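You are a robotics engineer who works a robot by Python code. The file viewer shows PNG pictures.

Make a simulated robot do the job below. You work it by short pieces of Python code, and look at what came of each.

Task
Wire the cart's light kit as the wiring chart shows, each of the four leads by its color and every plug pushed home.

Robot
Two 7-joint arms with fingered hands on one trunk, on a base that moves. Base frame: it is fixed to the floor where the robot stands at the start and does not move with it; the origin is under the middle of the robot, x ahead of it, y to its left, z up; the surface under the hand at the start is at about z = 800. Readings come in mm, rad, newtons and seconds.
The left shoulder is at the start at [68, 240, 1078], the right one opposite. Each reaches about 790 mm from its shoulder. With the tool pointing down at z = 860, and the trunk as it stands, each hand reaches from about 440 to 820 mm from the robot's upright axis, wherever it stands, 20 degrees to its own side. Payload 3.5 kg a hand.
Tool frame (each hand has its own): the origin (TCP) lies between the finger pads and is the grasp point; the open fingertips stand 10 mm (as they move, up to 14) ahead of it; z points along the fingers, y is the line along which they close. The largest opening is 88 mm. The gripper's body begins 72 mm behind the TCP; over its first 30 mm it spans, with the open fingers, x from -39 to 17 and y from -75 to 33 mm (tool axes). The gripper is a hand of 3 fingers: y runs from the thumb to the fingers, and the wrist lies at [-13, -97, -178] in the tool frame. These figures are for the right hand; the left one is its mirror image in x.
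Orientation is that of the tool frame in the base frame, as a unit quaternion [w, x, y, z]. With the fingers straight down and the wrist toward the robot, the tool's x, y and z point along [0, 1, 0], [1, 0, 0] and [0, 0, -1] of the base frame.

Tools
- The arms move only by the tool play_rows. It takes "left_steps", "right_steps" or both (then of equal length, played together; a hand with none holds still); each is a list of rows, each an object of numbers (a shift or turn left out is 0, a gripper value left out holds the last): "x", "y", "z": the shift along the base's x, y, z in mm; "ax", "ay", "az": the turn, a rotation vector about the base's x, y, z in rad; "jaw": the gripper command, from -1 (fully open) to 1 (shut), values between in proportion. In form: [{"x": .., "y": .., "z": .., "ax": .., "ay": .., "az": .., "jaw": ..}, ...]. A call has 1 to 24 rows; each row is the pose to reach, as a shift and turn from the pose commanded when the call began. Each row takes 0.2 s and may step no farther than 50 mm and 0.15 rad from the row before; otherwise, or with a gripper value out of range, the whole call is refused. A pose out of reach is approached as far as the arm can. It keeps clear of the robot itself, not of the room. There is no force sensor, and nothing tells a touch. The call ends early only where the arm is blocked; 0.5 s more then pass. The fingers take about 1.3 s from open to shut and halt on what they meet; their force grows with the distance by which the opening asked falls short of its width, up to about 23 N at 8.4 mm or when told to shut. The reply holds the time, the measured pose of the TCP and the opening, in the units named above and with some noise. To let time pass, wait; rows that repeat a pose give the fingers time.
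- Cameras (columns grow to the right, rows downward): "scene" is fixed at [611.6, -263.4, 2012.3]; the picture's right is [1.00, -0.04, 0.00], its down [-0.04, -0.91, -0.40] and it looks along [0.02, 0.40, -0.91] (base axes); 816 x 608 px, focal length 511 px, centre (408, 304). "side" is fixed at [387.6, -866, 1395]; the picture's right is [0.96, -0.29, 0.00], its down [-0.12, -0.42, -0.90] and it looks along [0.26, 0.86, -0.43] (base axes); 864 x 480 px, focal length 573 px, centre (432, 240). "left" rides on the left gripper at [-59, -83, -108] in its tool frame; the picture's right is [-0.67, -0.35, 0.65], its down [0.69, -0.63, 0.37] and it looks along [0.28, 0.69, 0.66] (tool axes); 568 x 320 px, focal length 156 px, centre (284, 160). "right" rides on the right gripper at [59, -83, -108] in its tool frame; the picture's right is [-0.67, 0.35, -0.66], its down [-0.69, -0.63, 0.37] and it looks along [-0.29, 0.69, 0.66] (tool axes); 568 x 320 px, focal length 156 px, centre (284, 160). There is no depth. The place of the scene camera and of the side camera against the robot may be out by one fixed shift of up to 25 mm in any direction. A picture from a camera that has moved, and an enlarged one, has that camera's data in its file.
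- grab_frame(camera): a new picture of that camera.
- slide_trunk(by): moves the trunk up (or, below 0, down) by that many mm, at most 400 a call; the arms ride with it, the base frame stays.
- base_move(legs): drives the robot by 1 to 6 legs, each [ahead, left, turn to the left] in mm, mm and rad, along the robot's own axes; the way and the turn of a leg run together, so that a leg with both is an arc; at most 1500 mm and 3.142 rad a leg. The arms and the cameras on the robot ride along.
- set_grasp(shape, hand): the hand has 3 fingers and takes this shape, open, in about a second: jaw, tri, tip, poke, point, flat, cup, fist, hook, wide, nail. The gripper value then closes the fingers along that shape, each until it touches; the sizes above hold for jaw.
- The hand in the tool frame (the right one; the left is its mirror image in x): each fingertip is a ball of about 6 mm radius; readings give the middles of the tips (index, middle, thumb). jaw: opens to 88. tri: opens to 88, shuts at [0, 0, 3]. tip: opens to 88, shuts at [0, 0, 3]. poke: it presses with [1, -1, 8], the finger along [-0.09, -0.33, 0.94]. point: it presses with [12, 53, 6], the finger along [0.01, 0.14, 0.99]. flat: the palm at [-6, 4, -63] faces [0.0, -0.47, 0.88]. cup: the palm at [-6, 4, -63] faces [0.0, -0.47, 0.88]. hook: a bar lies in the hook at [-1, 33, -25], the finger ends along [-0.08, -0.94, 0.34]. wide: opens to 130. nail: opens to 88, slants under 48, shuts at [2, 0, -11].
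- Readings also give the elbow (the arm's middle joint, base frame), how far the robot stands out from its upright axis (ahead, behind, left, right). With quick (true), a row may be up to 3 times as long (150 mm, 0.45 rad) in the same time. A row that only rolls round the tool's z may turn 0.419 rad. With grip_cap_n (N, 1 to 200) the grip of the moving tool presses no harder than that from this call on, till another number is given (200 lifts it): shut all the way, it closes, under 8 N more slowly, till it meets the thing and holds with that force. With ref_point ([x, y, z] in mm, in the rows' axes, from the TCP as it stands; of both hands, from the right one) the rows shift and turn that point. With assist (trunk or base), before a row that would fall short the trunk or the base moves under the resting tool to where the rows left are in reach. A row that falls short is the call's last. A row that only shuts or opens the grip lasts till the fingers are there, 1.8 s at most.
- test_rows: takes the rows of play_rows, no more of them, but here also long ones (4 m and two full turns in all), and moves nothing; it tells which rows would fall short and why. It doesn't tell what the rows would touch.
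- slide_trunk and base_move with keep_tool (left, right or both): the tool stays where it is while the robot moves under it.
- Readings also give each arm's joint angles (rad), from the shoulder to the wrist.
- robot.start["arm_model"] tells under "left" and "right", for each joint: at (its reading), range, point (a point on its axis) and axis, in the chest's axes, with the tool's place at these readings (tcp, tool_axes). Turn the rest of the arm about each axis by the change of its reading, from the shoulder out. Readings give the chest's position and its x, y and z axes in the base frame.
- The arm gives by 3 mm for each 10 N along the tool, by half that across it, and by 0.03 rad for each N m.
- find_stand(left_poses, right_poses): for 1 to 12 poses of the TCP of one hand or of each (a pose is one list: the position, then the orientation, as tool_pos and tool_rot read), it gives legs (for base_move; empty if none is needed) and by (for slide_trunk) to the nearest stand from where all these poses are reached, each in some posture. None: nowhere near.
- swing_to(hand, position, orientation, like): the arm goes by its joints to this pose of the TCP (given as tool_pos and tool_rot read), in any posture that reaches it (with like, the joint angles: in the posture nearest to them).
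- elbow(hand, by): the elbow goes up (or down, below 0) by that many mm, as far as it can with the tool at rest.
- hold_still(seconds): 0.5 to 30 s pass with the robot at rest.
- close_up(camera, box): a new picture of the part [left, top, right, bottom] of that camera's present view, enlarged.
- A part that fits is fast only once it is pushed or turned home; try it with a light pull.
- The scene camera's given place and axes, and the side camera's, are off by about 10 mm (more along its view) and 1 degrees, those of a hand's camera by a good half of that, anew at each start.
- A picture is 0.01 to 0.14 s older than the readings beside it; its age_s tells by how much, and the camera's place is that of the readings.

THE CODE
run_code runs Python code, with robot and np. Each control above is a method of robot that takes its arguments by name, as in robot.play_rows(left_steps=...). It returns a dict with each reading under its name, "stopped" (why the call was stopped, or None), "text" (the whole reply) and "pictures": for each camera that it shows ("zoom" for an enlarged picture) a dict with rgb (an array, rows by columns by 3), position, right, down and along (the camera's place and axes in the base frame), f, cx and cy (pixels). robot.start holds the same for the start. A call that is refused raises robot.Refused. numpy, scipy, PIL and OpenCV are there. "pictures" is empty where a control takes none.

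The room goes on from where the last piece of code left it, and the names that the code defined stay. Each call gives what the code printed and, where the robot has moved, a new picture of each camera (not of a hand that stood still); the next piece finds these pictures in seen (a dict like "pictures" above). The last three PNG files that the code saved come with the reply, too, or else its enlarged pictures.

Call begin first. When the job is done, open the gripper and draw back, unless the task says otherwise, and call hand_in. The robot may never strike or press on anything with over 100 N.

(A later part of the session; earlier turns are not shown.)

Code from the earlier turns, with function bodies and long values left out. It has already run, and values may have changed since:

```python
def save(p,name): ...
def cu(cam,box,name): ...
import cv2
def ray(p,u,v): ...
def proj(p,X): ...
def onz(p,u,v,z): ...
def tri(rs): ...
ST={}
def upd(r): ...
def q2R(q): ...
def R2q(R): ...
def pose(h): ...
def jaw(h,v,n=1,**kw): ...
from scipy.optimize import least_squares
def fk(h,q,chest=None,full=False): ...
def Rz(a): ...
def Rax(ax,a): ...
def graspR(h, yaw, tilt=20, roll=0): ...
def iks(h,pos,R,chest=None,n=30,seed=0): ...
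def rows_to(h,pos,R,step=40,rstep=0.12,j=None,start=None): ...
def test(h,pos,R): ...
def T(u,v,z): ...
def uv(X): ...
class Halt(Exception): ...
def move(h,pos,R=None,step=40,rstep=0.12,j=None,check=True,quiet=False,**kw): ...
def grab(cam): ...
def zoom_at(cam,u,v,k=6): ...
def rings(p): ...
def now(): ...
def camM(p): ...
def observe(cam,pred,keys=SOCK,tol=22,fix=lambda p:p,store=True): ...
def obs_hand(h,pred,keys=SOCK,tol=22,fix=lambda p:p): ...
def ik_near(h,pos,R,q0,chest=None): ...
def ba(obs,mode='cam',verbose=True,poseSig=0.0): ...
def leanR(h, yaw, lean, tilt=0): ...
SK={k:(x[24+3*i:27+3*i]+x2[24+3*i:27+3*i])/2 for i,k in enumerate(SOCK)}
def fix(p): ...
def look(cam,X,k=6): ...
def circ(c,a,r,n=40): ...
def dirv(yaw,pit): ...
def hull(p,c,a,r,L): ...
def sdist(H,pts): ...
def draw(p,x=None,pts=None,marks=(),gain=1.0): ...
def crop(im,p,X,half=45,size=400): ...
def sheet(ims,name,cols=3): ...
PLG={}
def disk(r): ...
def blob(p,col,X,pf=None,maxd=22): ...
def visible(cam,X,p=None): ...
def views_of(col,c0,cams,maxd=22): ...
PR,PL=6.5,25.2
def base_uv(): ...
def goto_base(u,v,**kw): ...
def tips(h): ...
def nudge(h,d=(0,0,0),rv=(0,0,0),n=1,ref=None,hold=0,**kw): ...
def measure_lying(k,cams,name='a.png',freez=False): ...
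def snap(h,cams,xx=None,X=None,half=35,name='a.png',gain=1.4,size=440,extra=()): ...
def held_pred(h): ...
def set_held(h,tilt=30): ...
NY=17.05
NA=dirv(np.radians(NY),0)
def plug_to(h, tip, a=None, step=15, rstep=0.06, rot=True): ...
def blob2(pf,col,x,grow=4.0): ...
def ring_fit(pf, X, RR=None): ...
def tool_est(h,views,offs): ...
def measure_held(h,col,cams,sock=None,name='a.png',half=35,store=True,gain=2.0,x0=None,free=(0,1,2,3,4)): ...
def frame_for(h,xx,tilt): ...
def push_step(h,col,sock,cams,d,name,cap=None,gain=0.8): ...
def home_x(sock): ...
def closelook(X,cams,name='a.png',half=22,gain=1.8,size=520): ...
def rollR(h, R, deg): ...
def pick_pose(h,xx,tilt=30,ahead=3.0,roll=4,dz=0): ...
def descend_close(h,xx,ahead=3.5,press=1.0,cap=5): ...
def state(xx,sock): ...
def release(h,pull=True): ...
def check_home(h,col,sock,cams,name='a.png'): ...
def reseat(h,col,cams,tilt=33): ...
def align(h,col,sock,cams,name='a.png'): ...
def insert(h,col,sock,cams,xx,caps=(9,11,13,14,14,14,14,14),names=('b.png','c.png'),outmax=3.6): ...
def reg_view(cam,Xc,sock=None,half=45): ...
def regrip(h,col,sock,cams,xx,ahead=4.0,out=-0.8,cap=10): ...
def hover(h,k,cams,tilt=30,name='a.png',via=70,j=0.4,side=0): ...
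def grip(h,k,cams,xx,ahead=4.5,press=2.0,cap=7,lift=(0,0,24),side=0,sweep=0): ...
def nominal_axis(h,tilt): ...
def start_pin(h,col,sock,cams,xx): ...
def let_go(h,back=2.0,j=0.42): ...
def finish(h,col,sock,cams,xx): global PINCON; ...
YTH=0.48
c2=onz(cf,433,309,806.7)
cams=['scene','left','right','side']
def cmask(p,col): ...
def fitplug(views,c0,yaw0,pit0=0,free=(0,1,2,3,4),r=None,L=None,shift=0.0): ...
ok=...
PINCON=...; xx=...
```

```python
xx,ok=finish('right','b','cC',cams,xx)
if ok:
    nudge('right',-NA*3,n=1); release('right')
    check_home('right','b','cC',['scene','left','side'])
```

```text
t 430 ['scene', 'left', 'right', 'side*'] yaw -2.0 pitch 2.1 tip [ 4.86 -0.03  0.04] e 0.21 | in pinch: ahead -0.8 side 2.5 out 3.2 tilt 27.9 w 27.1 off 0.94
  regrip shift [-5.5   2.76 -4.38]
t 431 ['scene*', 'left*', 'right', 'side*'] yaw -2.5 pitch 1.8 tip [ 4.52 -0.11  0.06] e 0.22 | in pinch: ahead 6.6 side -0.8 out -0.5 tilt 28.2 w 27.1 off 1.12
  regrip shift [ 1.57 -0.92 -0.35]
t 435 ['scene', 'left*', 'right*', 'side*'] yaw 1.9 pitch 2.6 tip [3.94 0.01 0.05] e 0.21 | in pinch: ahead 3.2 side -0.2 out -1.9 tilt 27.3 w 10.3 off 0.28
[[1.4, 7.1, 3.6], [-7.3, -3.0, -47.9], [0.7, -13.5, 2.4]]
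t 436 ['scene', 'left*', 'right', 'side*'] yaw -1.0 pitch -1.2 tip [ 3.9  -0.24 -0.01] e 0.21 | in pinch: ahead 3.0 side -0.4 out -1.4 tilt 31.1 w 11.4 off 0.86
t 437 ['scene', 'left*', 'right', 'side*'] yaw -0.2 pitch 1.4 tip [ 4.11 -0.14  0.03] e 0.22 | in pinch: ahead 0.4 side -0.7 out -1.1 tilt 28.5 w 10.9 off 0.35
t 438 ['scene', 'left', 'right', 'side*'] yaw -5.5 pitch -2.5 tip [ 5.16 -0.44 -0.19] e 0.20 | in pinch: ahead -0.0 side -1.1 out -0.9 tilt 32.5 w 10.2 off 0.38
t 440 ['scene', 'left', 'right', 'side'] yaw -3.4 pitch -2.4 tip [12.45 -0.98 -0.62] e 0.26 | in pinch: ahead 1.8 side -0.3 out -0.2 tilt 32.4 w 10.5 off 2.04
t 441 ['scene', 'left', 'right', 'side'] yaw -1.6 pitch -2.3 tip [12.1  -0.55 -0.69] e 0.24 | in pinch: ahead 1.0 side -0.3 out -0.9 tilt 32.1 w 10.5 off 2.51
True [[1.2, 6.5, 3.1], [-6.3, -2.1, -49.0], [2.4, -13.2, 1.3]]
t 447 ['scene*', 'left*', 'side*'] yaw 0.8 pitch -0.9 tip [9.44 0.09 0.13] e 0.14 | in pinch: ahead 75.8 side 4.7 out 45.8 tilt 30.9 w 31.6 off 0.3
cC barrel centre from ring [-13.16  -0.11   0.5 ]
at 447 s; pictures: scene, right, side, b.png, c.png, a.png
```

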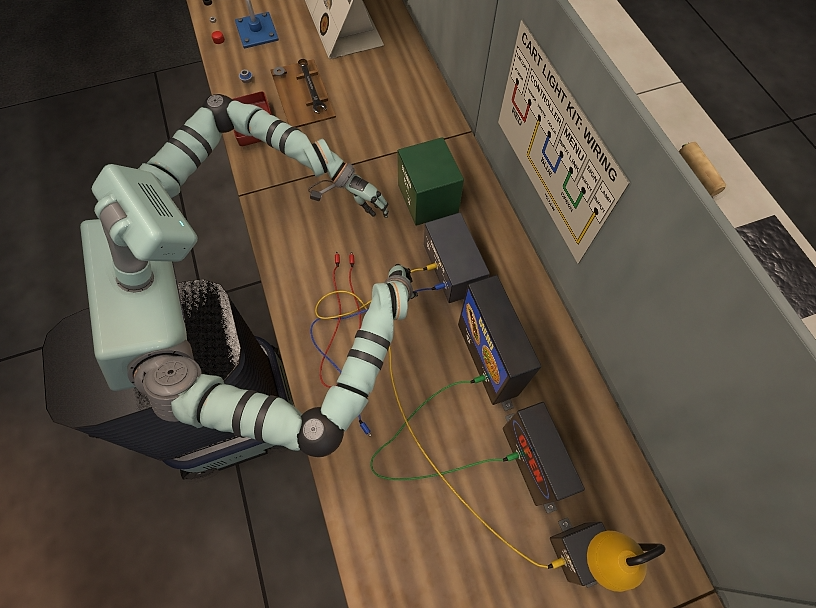

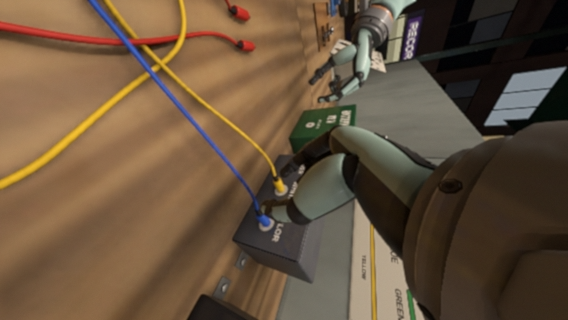

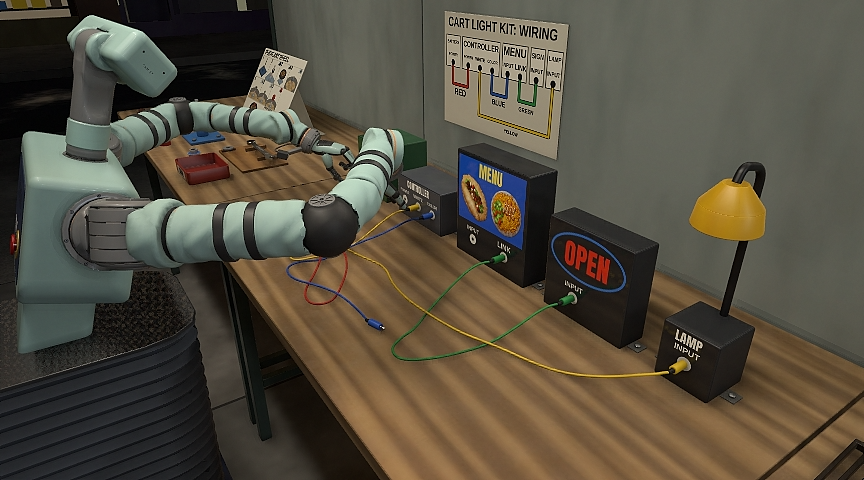

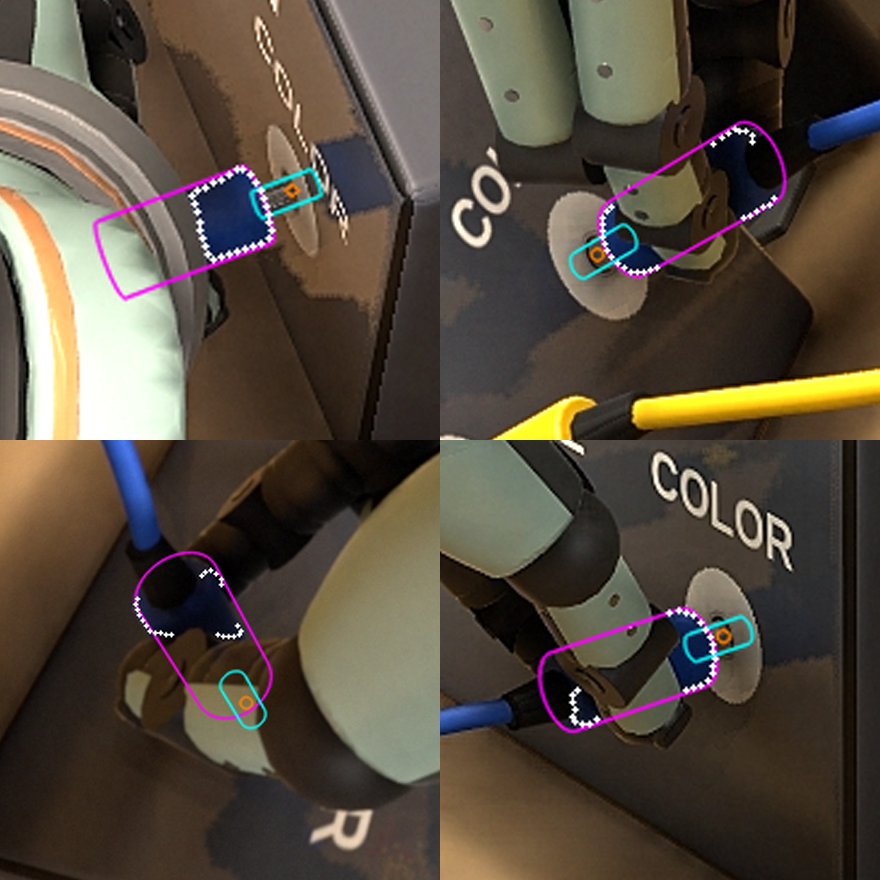

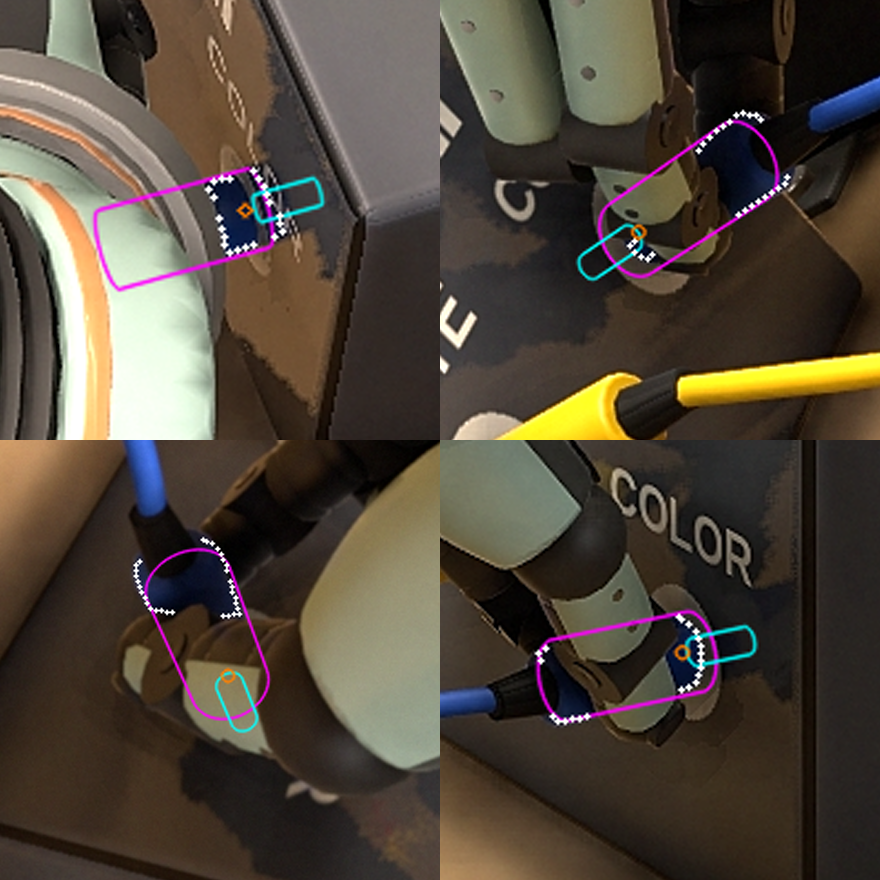

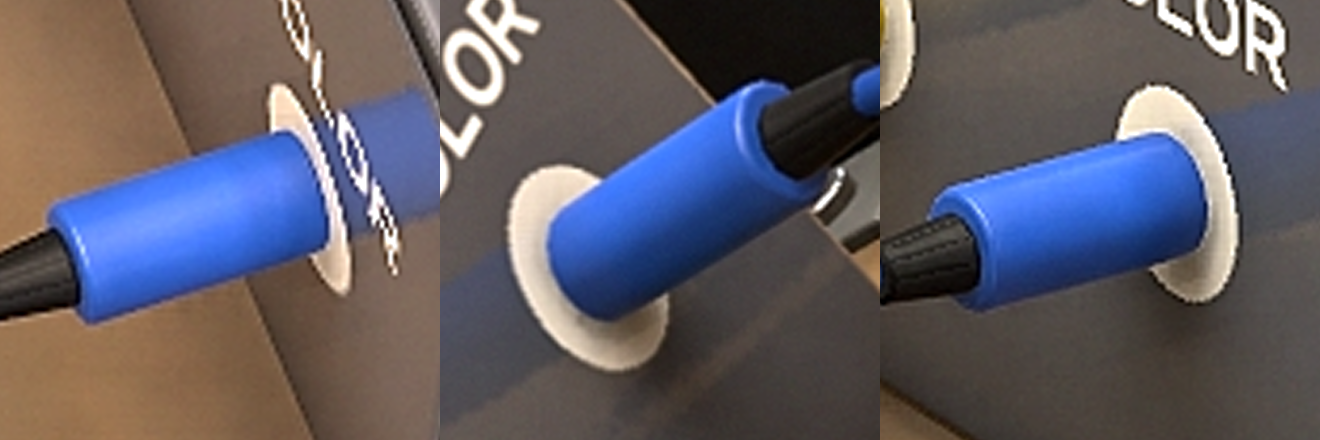

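```python
move('right',T(620,-300,920),graspR('right',17.3-60,25))
move('left',T(700,165,895),leanR('left',-45,25)); now()
sd=dict(grab('side'));sd['cam']='side';sd=fix(sd)
PLG['b1']=np.r_[onz(sd,375,324,806.7),np.radians(17.3-75),0,PR,PL]
PLG['b1']=measure_lying('b1',['scene','side','right'])
print(test('right',SK['mI']-NA*12,graspR('right',NY,30)))
cams=['scene','side','right']
xx=hover('right','b1',cams,30,j=0.42)
xx=grip('right','b1',cams,xx,lift=(0,0,30))
```

```text
right at uv [ 623.12 -295.47  923.8 ] err [3.12 4.53 3.8 ] ang 0.5 w 31.6
left at uv [701.5  159.61 894.3 ] err [ 1.5  -5.39 -0.7 ] ang 0.5 w 27.5
   scene [ 492.55 -191.34  806.7 ] -74.2 0.2
   side [ 492.63 -194.14  806.7 ] -76.2 0.19
b1 [ 492.61 -191.91  806.7 ] -74.7 0.32
every row is in reach
right fingertips at the last pose, as now bent (base frame): [[764.0, 171.0, 841.0], [757.0, 144.0, 880.0], [776.0, 130.0, 841.0]]
[0.642, 2.082, -0.634, 2.52, 0.855, -1.087, 1.395]
t 457 ['scene', 'side', 'right'] yaw -73.0 pitch 0.0 tip [ 499.48 -214.32  806.7 ] e 0.19 | in pinch: ahead 3.3 side 3.3 out 14.0 tilt 30.0 w 26.4 off 1.4
t 458 ['scene', 'side', 'right'] yaw -73.4 pitch 0.0 tip [ 499.23 -214.31  806.7 ] e 0.14 | in pinch: ahead 5.1 side -3.9 out 5.0 tilt 30.1 w 26.4 off 0.92
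down [ 489.36 -185.2   810.  ] [np.float64(807.9), np.float64(808.1)] [ 0.   0.   0.  -1.   1.8  0.7]
shut [ 490.88 -185.05  809.6 ] [np.float64(808.0), np.float64(807.5)] [[0.3, 8.6, 2.3], [-6.9, -2.9, -46.8], [-2.8, -10.0, 3.3]]
t 462 ['scene', 'side', 'right'] yaw -71.0 pitch 1.3 tip [ 500.15 -213.3   805.5 ] e 0.18 | in pinch: ahead 4.1 side 4.0 out 1.2 tilt 29.1 w 6.9 off 1.54
up [[0.3, 8.6, 2.3], [-7.2, -2.0, -45.7], [-1.6, -11.7, 3.8]]
t 464 ['scene', 'side', 'right'] yaw -73.6 pitch 0.7 tip [ 500.51 -212.56  834.07] e 0.19 | in pinch: ahead 5.2 side 1.2 out -0.1 tilt 29.5 w 8.2 off 1.31
at 464 s; pictures: scene, right, left, side, c.png, a.png, b.png
```

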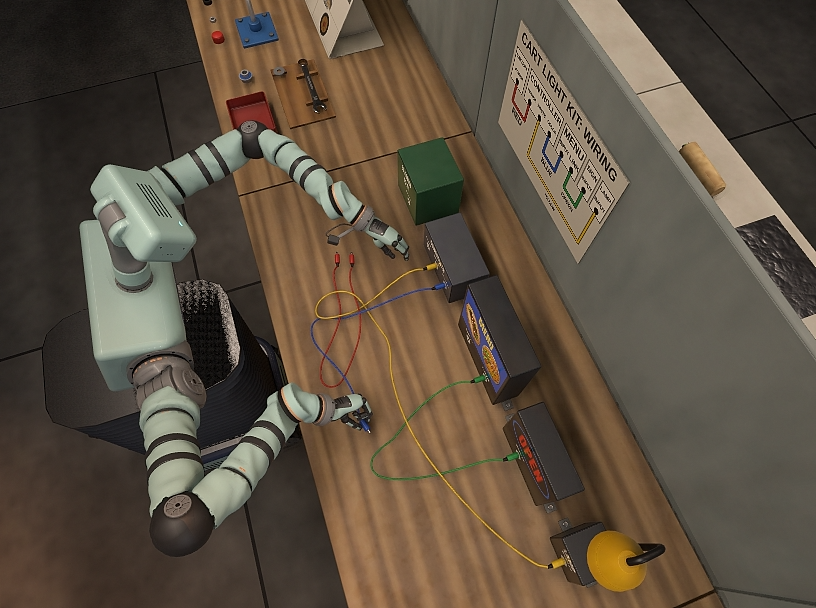

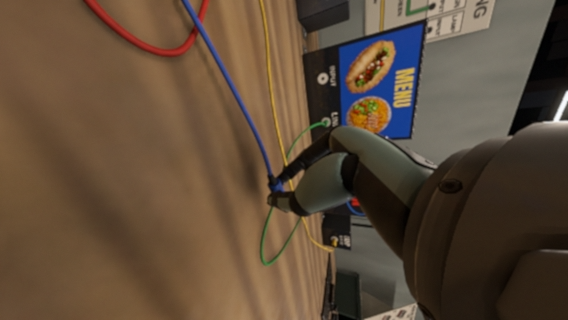

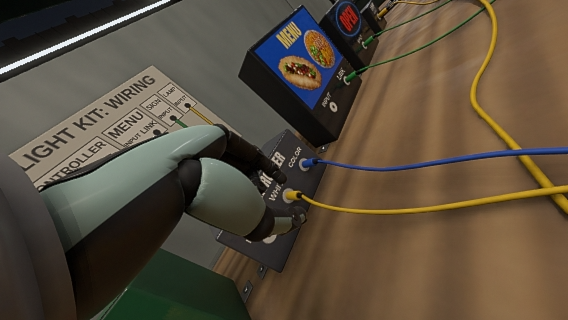

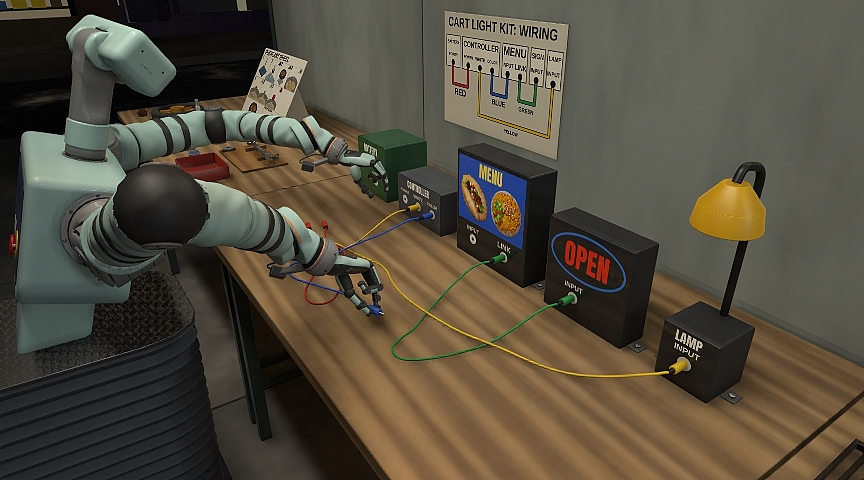

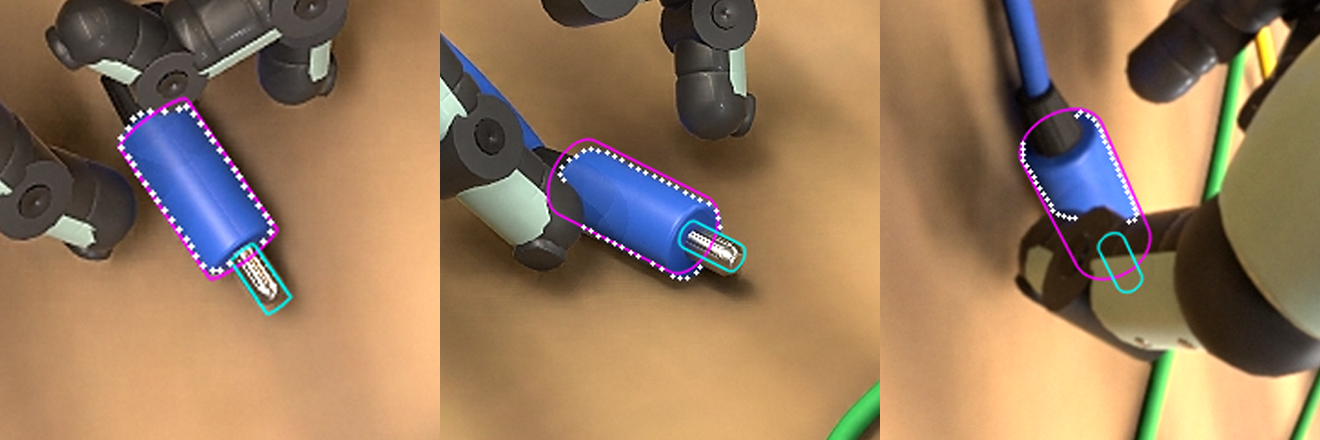

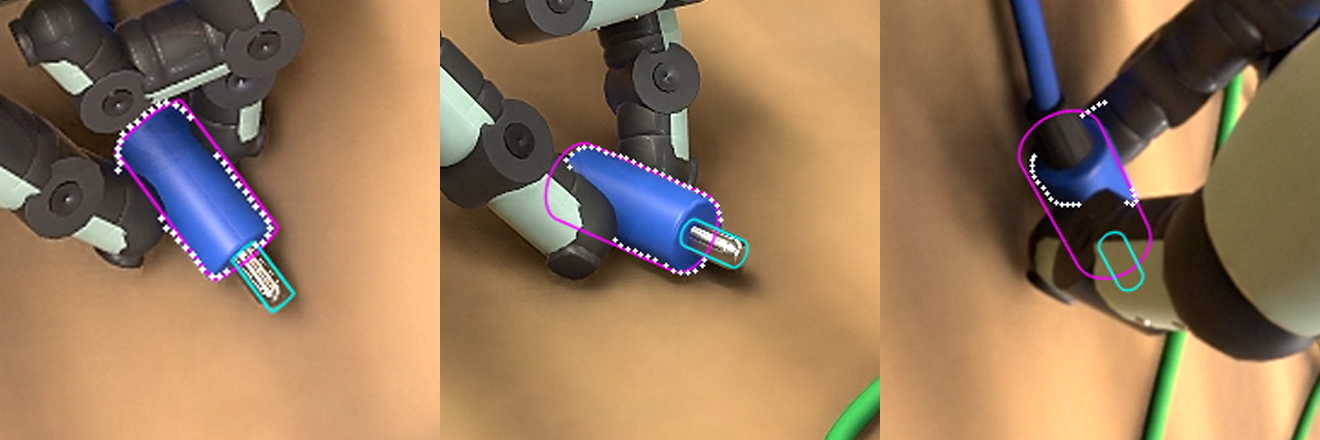

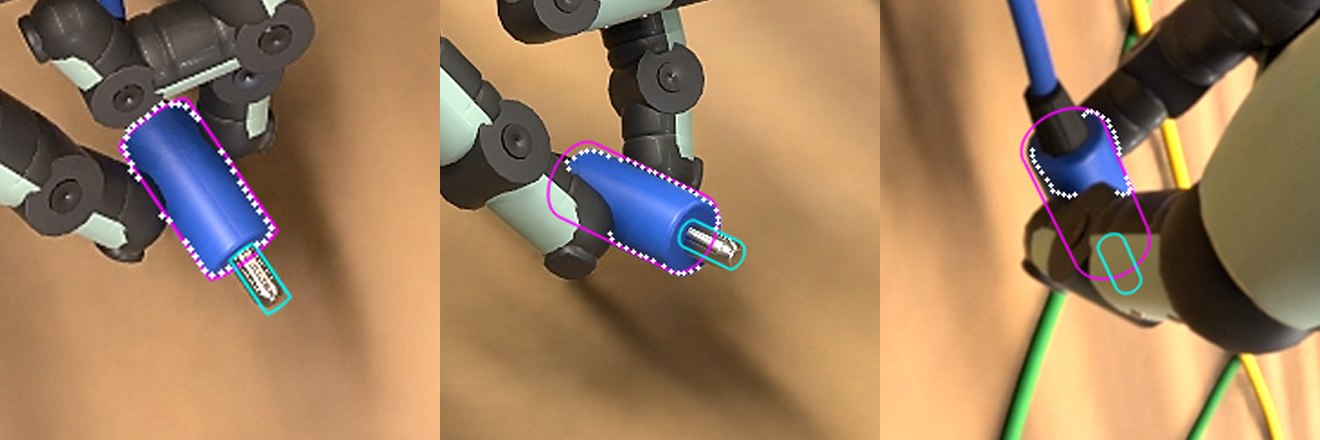

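```python
move('right',T(620,-140,870),graspR('right',17.3-40,30),step=35,rstep=0.12)
move('right',T(722,-88,855),graspR('right',NY,30),step=35,rstep=0.12)
plug_to('right',SK['mI']-NA*15,rot=False); now(); print(ST['right_joint angles'])
cams=['scene','left','right','side']
xx=measure_held('right','b',cams,'mI','c.png')
dep,lat,ang,out=state(xx,'mI'); ok=False
if -20<dep<-10 and np.linalg.norm(lat)<7 and ang<12 and out<3:
    xx,ok=align('right','b','mI',cams)
    if ok: xx,ok=start_pin('right','b','mI',cams,xx)
print(ok,ST['right_fingertips'])
if ok:
    let_go('right'); PINCON=SK['mI']; xx=measure_held('right','b',cams,'mI','c.png',store=False,x0=xx); PINCON=None
```

```text
right at uv [ 620.59 -142.18  868.5 ] err [ 0.59 -2.18 -1.5 ] ang 0.2 w 7.5
right at uv [724.3  -85.98 855.9 ] err [2.3  2.02 0.9 ] ang 0.6 w 6.7
shift [23.82  3.19 -6.43] turn [0. 0. 0.]
[1.292, 1.031, -0.531, 1.178, 2.115, -1.421, -1.093]
t 468 ['scene*', 'left*', 'right*', 'side*'] yaw 3.3 pitch 1.9 tip [-15.63  -1.22   0.84] e 0.17 | in pinch: ahead 5.5 side 0.9 out 0.7 tilt 28.6 w 7.0 off 0.38
shift [12.63  1.23 -0.84] turn [ 0.01  1.9  -3.34]
t 470 ['scene*', 'left*', 'right*', 'side*'] yaw -0.1 pitch 0.2 tip [-4.17 -0.49  0.13] e 0.19 | in pinch: ahead 5.5 side 1.6 out 0.7 tilt 28.2 w 7.0 off 0.31
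t 472 ['scene*', 'left*', 'right', 'side*'] yaw -3.2 pitch -1.7 tip [ 3.57 -0.92  0.42] e 0.23 | in pinch: ahead 4.0 side 0.2 out 1.0 tilt 30.0 w 6.6 off 0.39
True [[1.2, 7.6, 2.8], [-6.8, -1.4, -48.8], [-2.3, -11.1, 3.1]]
t 474 ['scene*', 'left*', 'right', 'side*'] yaw -1.8 pitch -0.8 tip [ 3.55 -0.16 -0.08] e 0.25 | in pinch: ahead 4.9 side 0.8 out 1.4 tilt 29.2 w 23.9 off 0.96
at 475 s; pictures: scene, right, side, a.png, b.png, c.png
```

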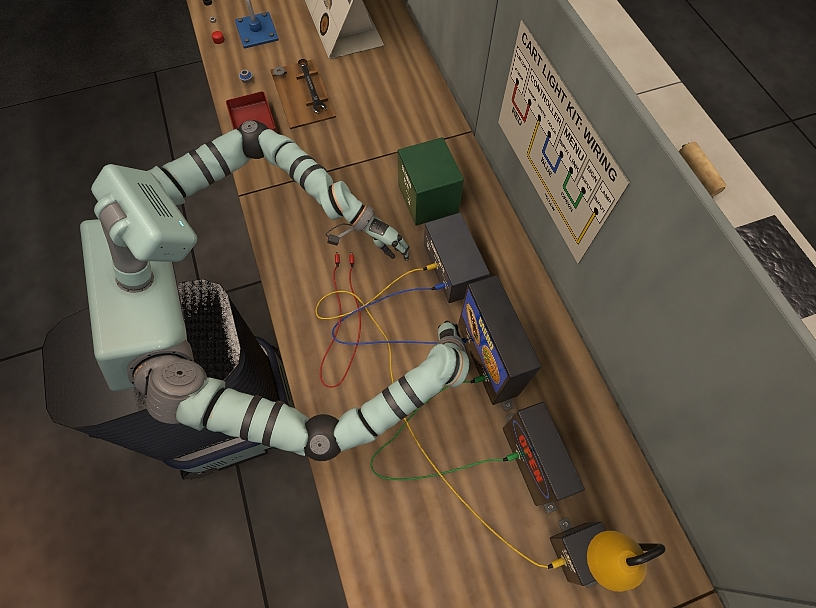

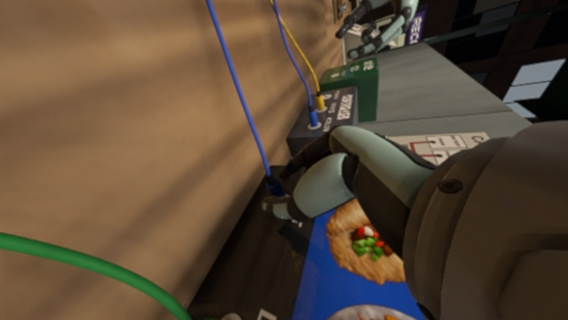

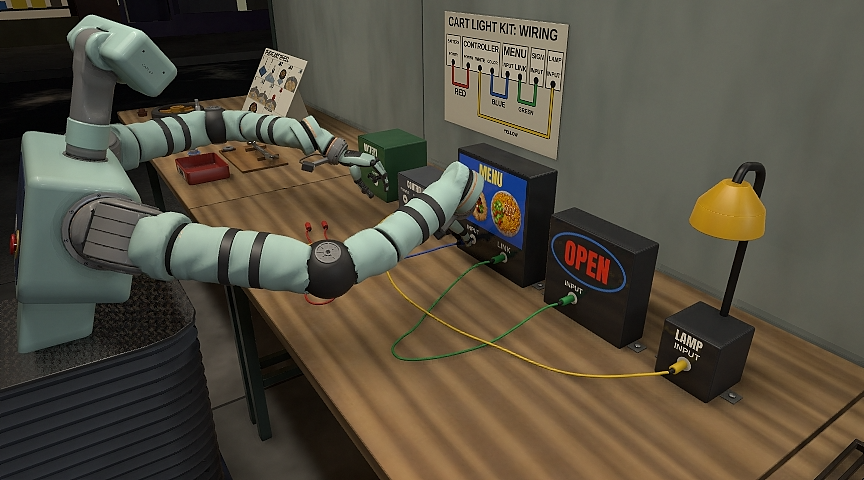

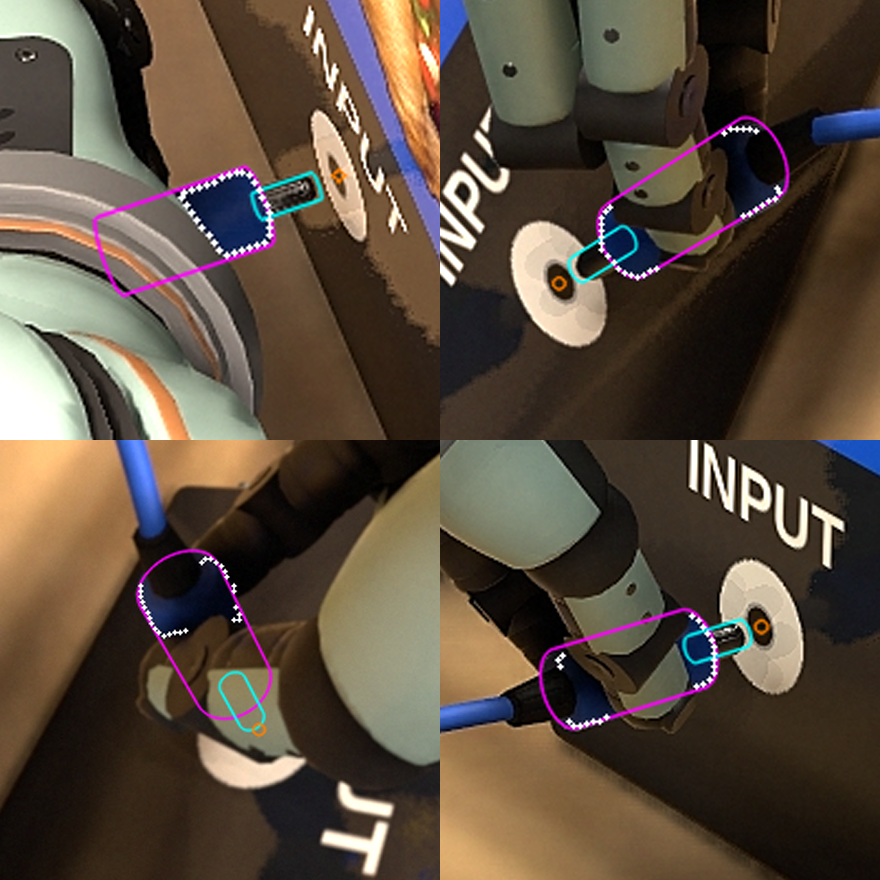

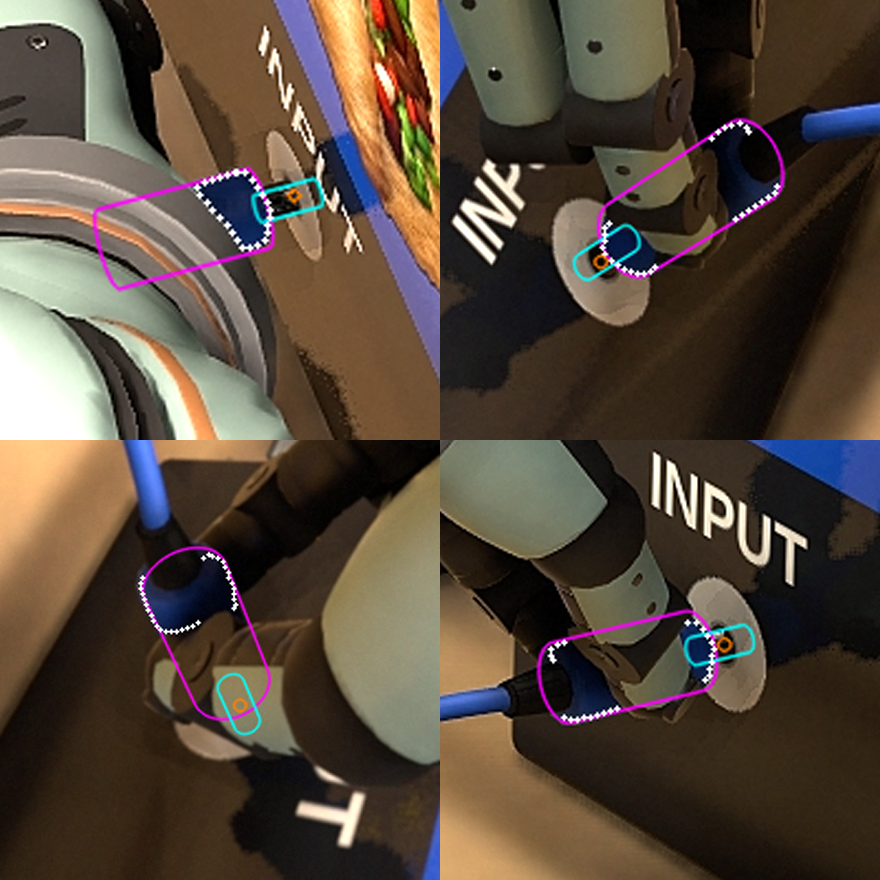

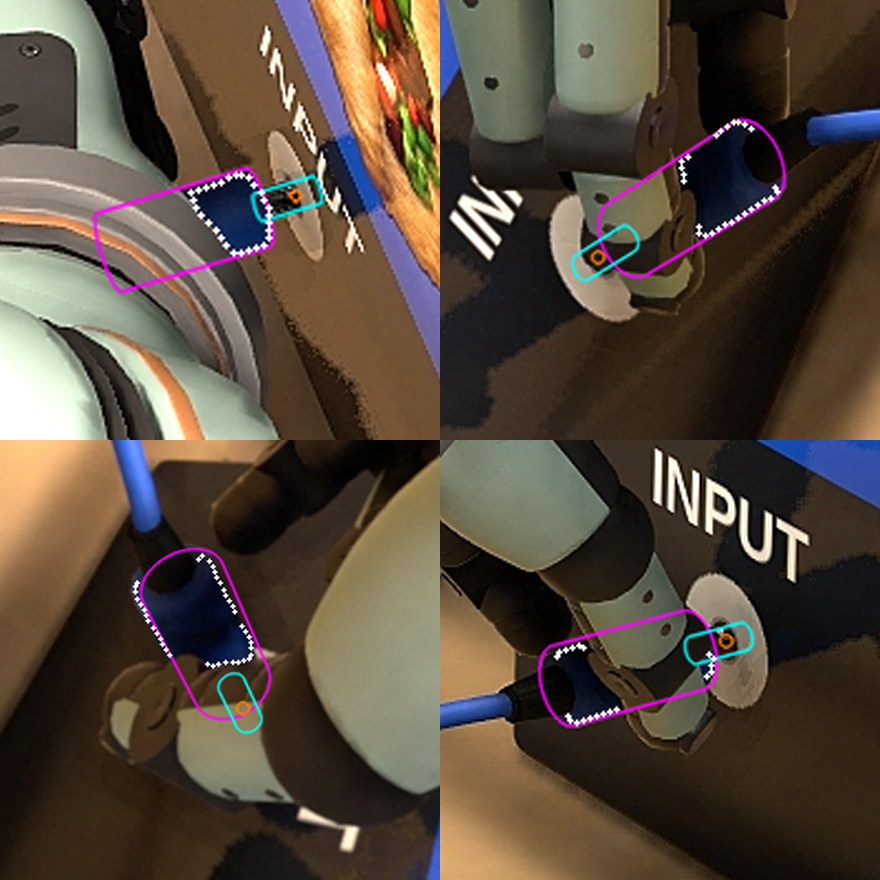

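```python
xx,ok=finish('right','b','mI',cams,xx)
if ok:
    nudge('right',-NA*3,n=1); release('right')
    check_home('right','b','mI',['scene','left','side'])
```

```text
t 474 ['scene*', 'left*', 'right', 'side*'] yaw -1.9 pitch -0.6 tip [ 3.49 -0.19 -0.05] e 0.27 | in pinch: ahead 4.8 side 0.9 out 1.5 tilt 29.0 w 23.9 off 0.94
  regrip shift [-0.23  0.75 -2.41]
t 476 ['scene*', 'left*', 'right', 'side*'] yaw 0.6 pitch -1.0 tip [ 3.47  0.11 -0.02] e 0.30 | in pinch: ahead 7.2 side -1.2 out -2.1 tilt 29.4 w 23.9 off 1.8
  regrip shift [ 2.21 -1.7   1.26]
t 478 ['scene*', 'left*', 'right*', 'side*'] yaw -3.0 pitch 1.0 tip [ 3.35 -0.14  0.19] e 0.25 | in pinch: ahead 4.1 side 1.4 out -0.7 tilt 27.4 w 5.4 off 0.31
[[0.5, 8.8, 3.4], [-7.0, -3.0, -47.6], [0.3, -11.6, 2.2]]
t 480 ['scene*', 'left*', 'right', 'side*'] yaw -3.2 pitch -2.2 tip [ 3.9  -0.27  0.07] e 0.24 | in pinch: ahead 2.8 side 1.1 out -0.6 tilt 30.5 w 6.4 off 0.23
t 481 ['scene*', 'left*', 'right', 'side*'] yaw -1.9 pitch -0.2 tip [ 5.32 -0.26  0.16] e 0.22 | in pinch: ahead 2.2 side 2.0 out -0.1 tilt 28.4 w 6.7 off 0.82
t 482 ['scene', 'left*', 'right', 'side*'] yaw -1.7 pitch -0.3 tip [ 9.29 -0.43  0.1 ] e 0.17 | in pinch: ahead 2.3 side 1.6 out -0.5 tilt 28.6 w 5.8 off 0.86
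t 483 ['scene', 'left*', 'right', 'side*'] yaw -0.9 pitch -0.5 tip [11.8  -0.45  0.01] e 0.23 | in pinch: ahead 2.8 side 2.3 out 0.6 tilt 28.8 w 5.8 off 1.25
t 484 ['scene', 'left*', 'right', 'side*'] yaw -1.4 pitch -0.4 tip [11.85 -0.67  0.05] e 0.23 | in pinch: ahead 2.2 side 2.3 out 0.5 tilt 28.7 w 6.0 off 2.0
True [[0.5, 8.2, 4.5], [-7.5, -1.9, -49.4], [1.6, -10.9, 1.9]]
t 490 ['scene*', 'left*', 'side*'] yaw 0.4 pitch 0.8 tip [ 9.37 -0.08  0.65] e 0.15 | in pinch: ahead 76.1 side 4.7 out 49.3 tilt 27.5 w 30.6 off 0.24
mI barrel centre from ring [-13.22  -0.15   0.33]
at 490 s; pictures: scene, right, side, b.png, c.png, a.png
```

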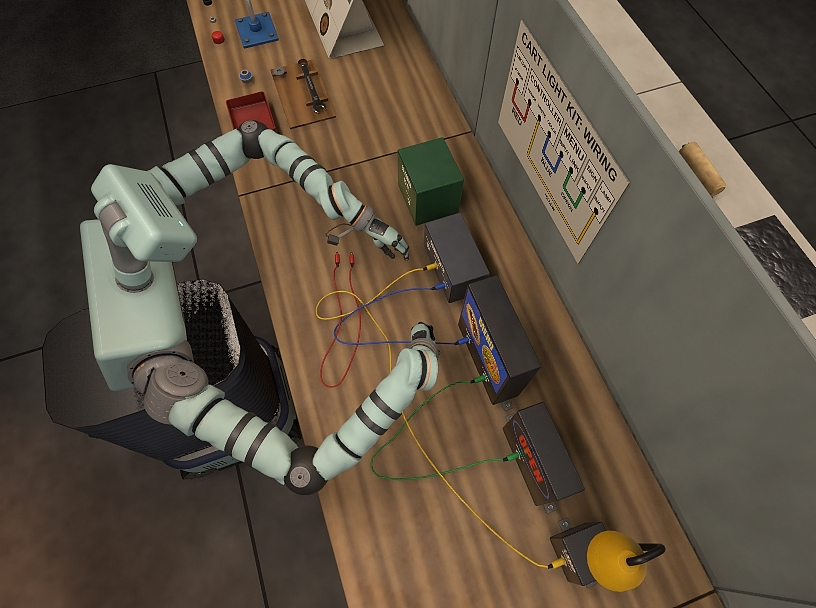

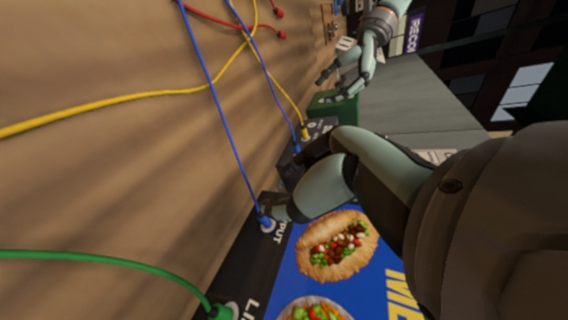

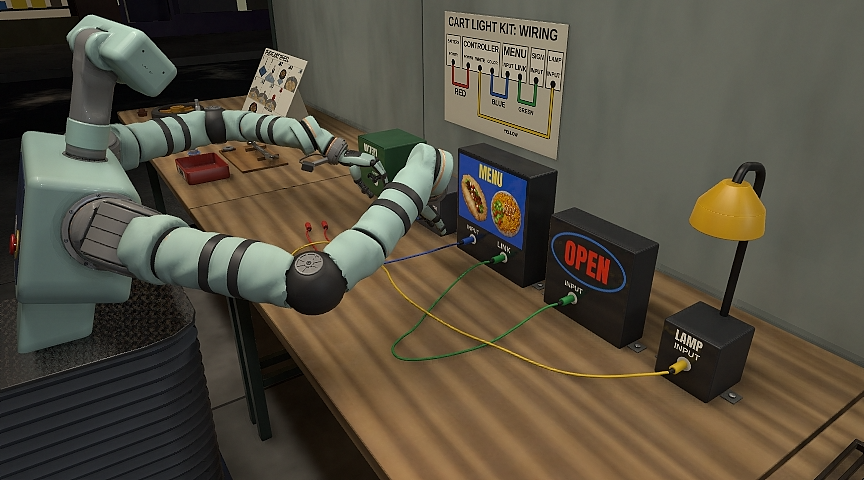

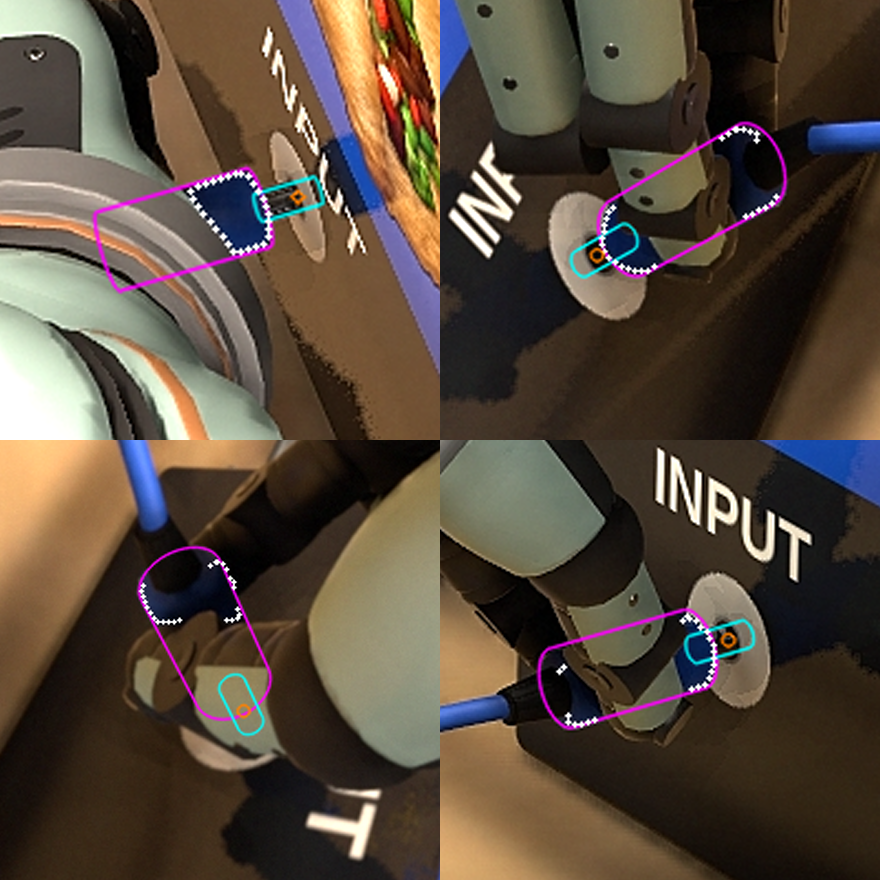

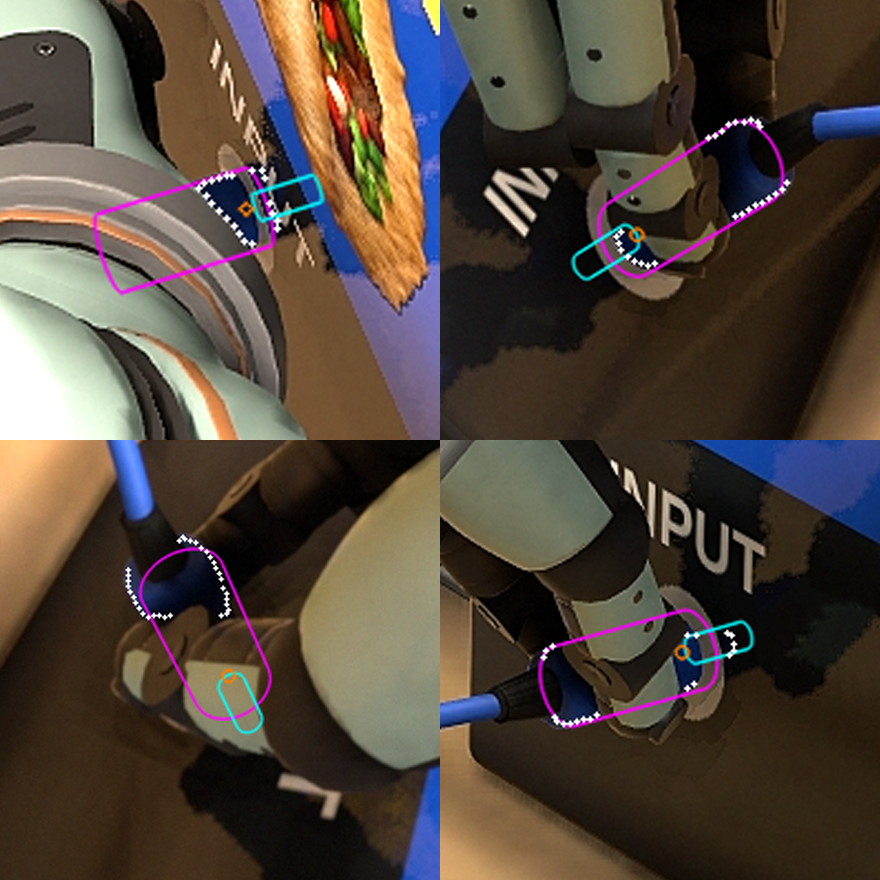

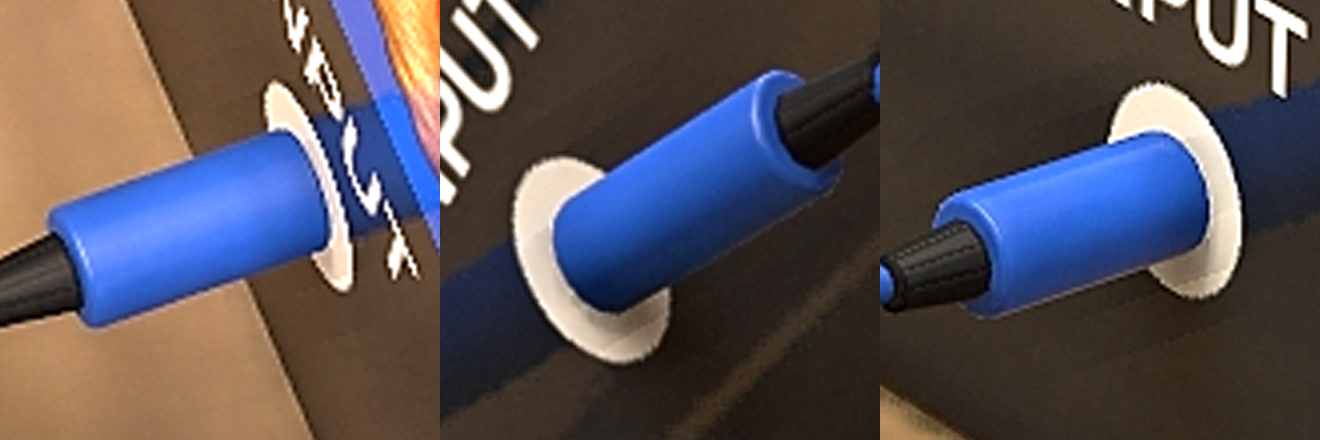

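```python
move('right',T(660,-160,930),leanR('right',30,15))
move('left',T(670,420,950),leanR('left',-20,5))
goto_base(55,110)
move('right',T(700,-50,893),leanR('right',45,25)); now(); print(ST['right_joint angles'])
sc=dict(grab('scene'));sc['cam']='scene';sc=fix(sc)
PLG['r1']=np.r_[onz(sc,337,258,806.7),np.radians(17.3+75),0,PR,PL]
PLG['r2']=np.r_[onz(sc,352,258,806.7),np.radians(17.3+72),0,PR,PL]
cams=['scene','side','left','right']
PLG['r1']=measure_held('left','r',cams,None,'b.png',store=False,x0=PLG['r1'],free=(0,1,3))
PLG['r2']=measure_held('left','r',cams,None,'c.png',store=False,x0=PLG['r2'],free=(0,1,3))
a=cu('scene',[295,235,445,400],'a.png')
```

```text
right at uv [ 660.78 -162.13  931.4 ] err [ 0.78 -2.13  1.4 ] ang 0.3 w 29.8
left at uv [672.07 423.61 951.9 ] err [2.07 3.61 1.9 ] ang 0.5 w 27.5
base (array([ 56.65, 108.57]), 0.306) None
right at uv [699.17 -49.98 890.6 ] err [-0.83  0.02 -2.4 ] ang 0.2 w 29.8
[1.164, 1.173, -0.599, 1.801, 1.621, -0.852, 0.237]
t 499 ['scene', 'side', 'right'] yaw 73.6 pitch 0.0 tip [566.17 278.68 806.7 ] e 0.25 | in pinch: ahead -114.7 side -107.8 out 132.0 tilt -0.2 w 27.5 off 0.96
t 499 ['scene', 'side', 'left', 'right'] yaw 75.5 pitch 0.0 tip [601.15 264.24 806.7 ] e 0.18 | in pinch: ahead -116.5 side -70.4 out 136.1 tilt -0.4 w 27.5 off 2.52
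at 499 s; pictures: scene, right, left, side, b.png, c.png, a.png
```

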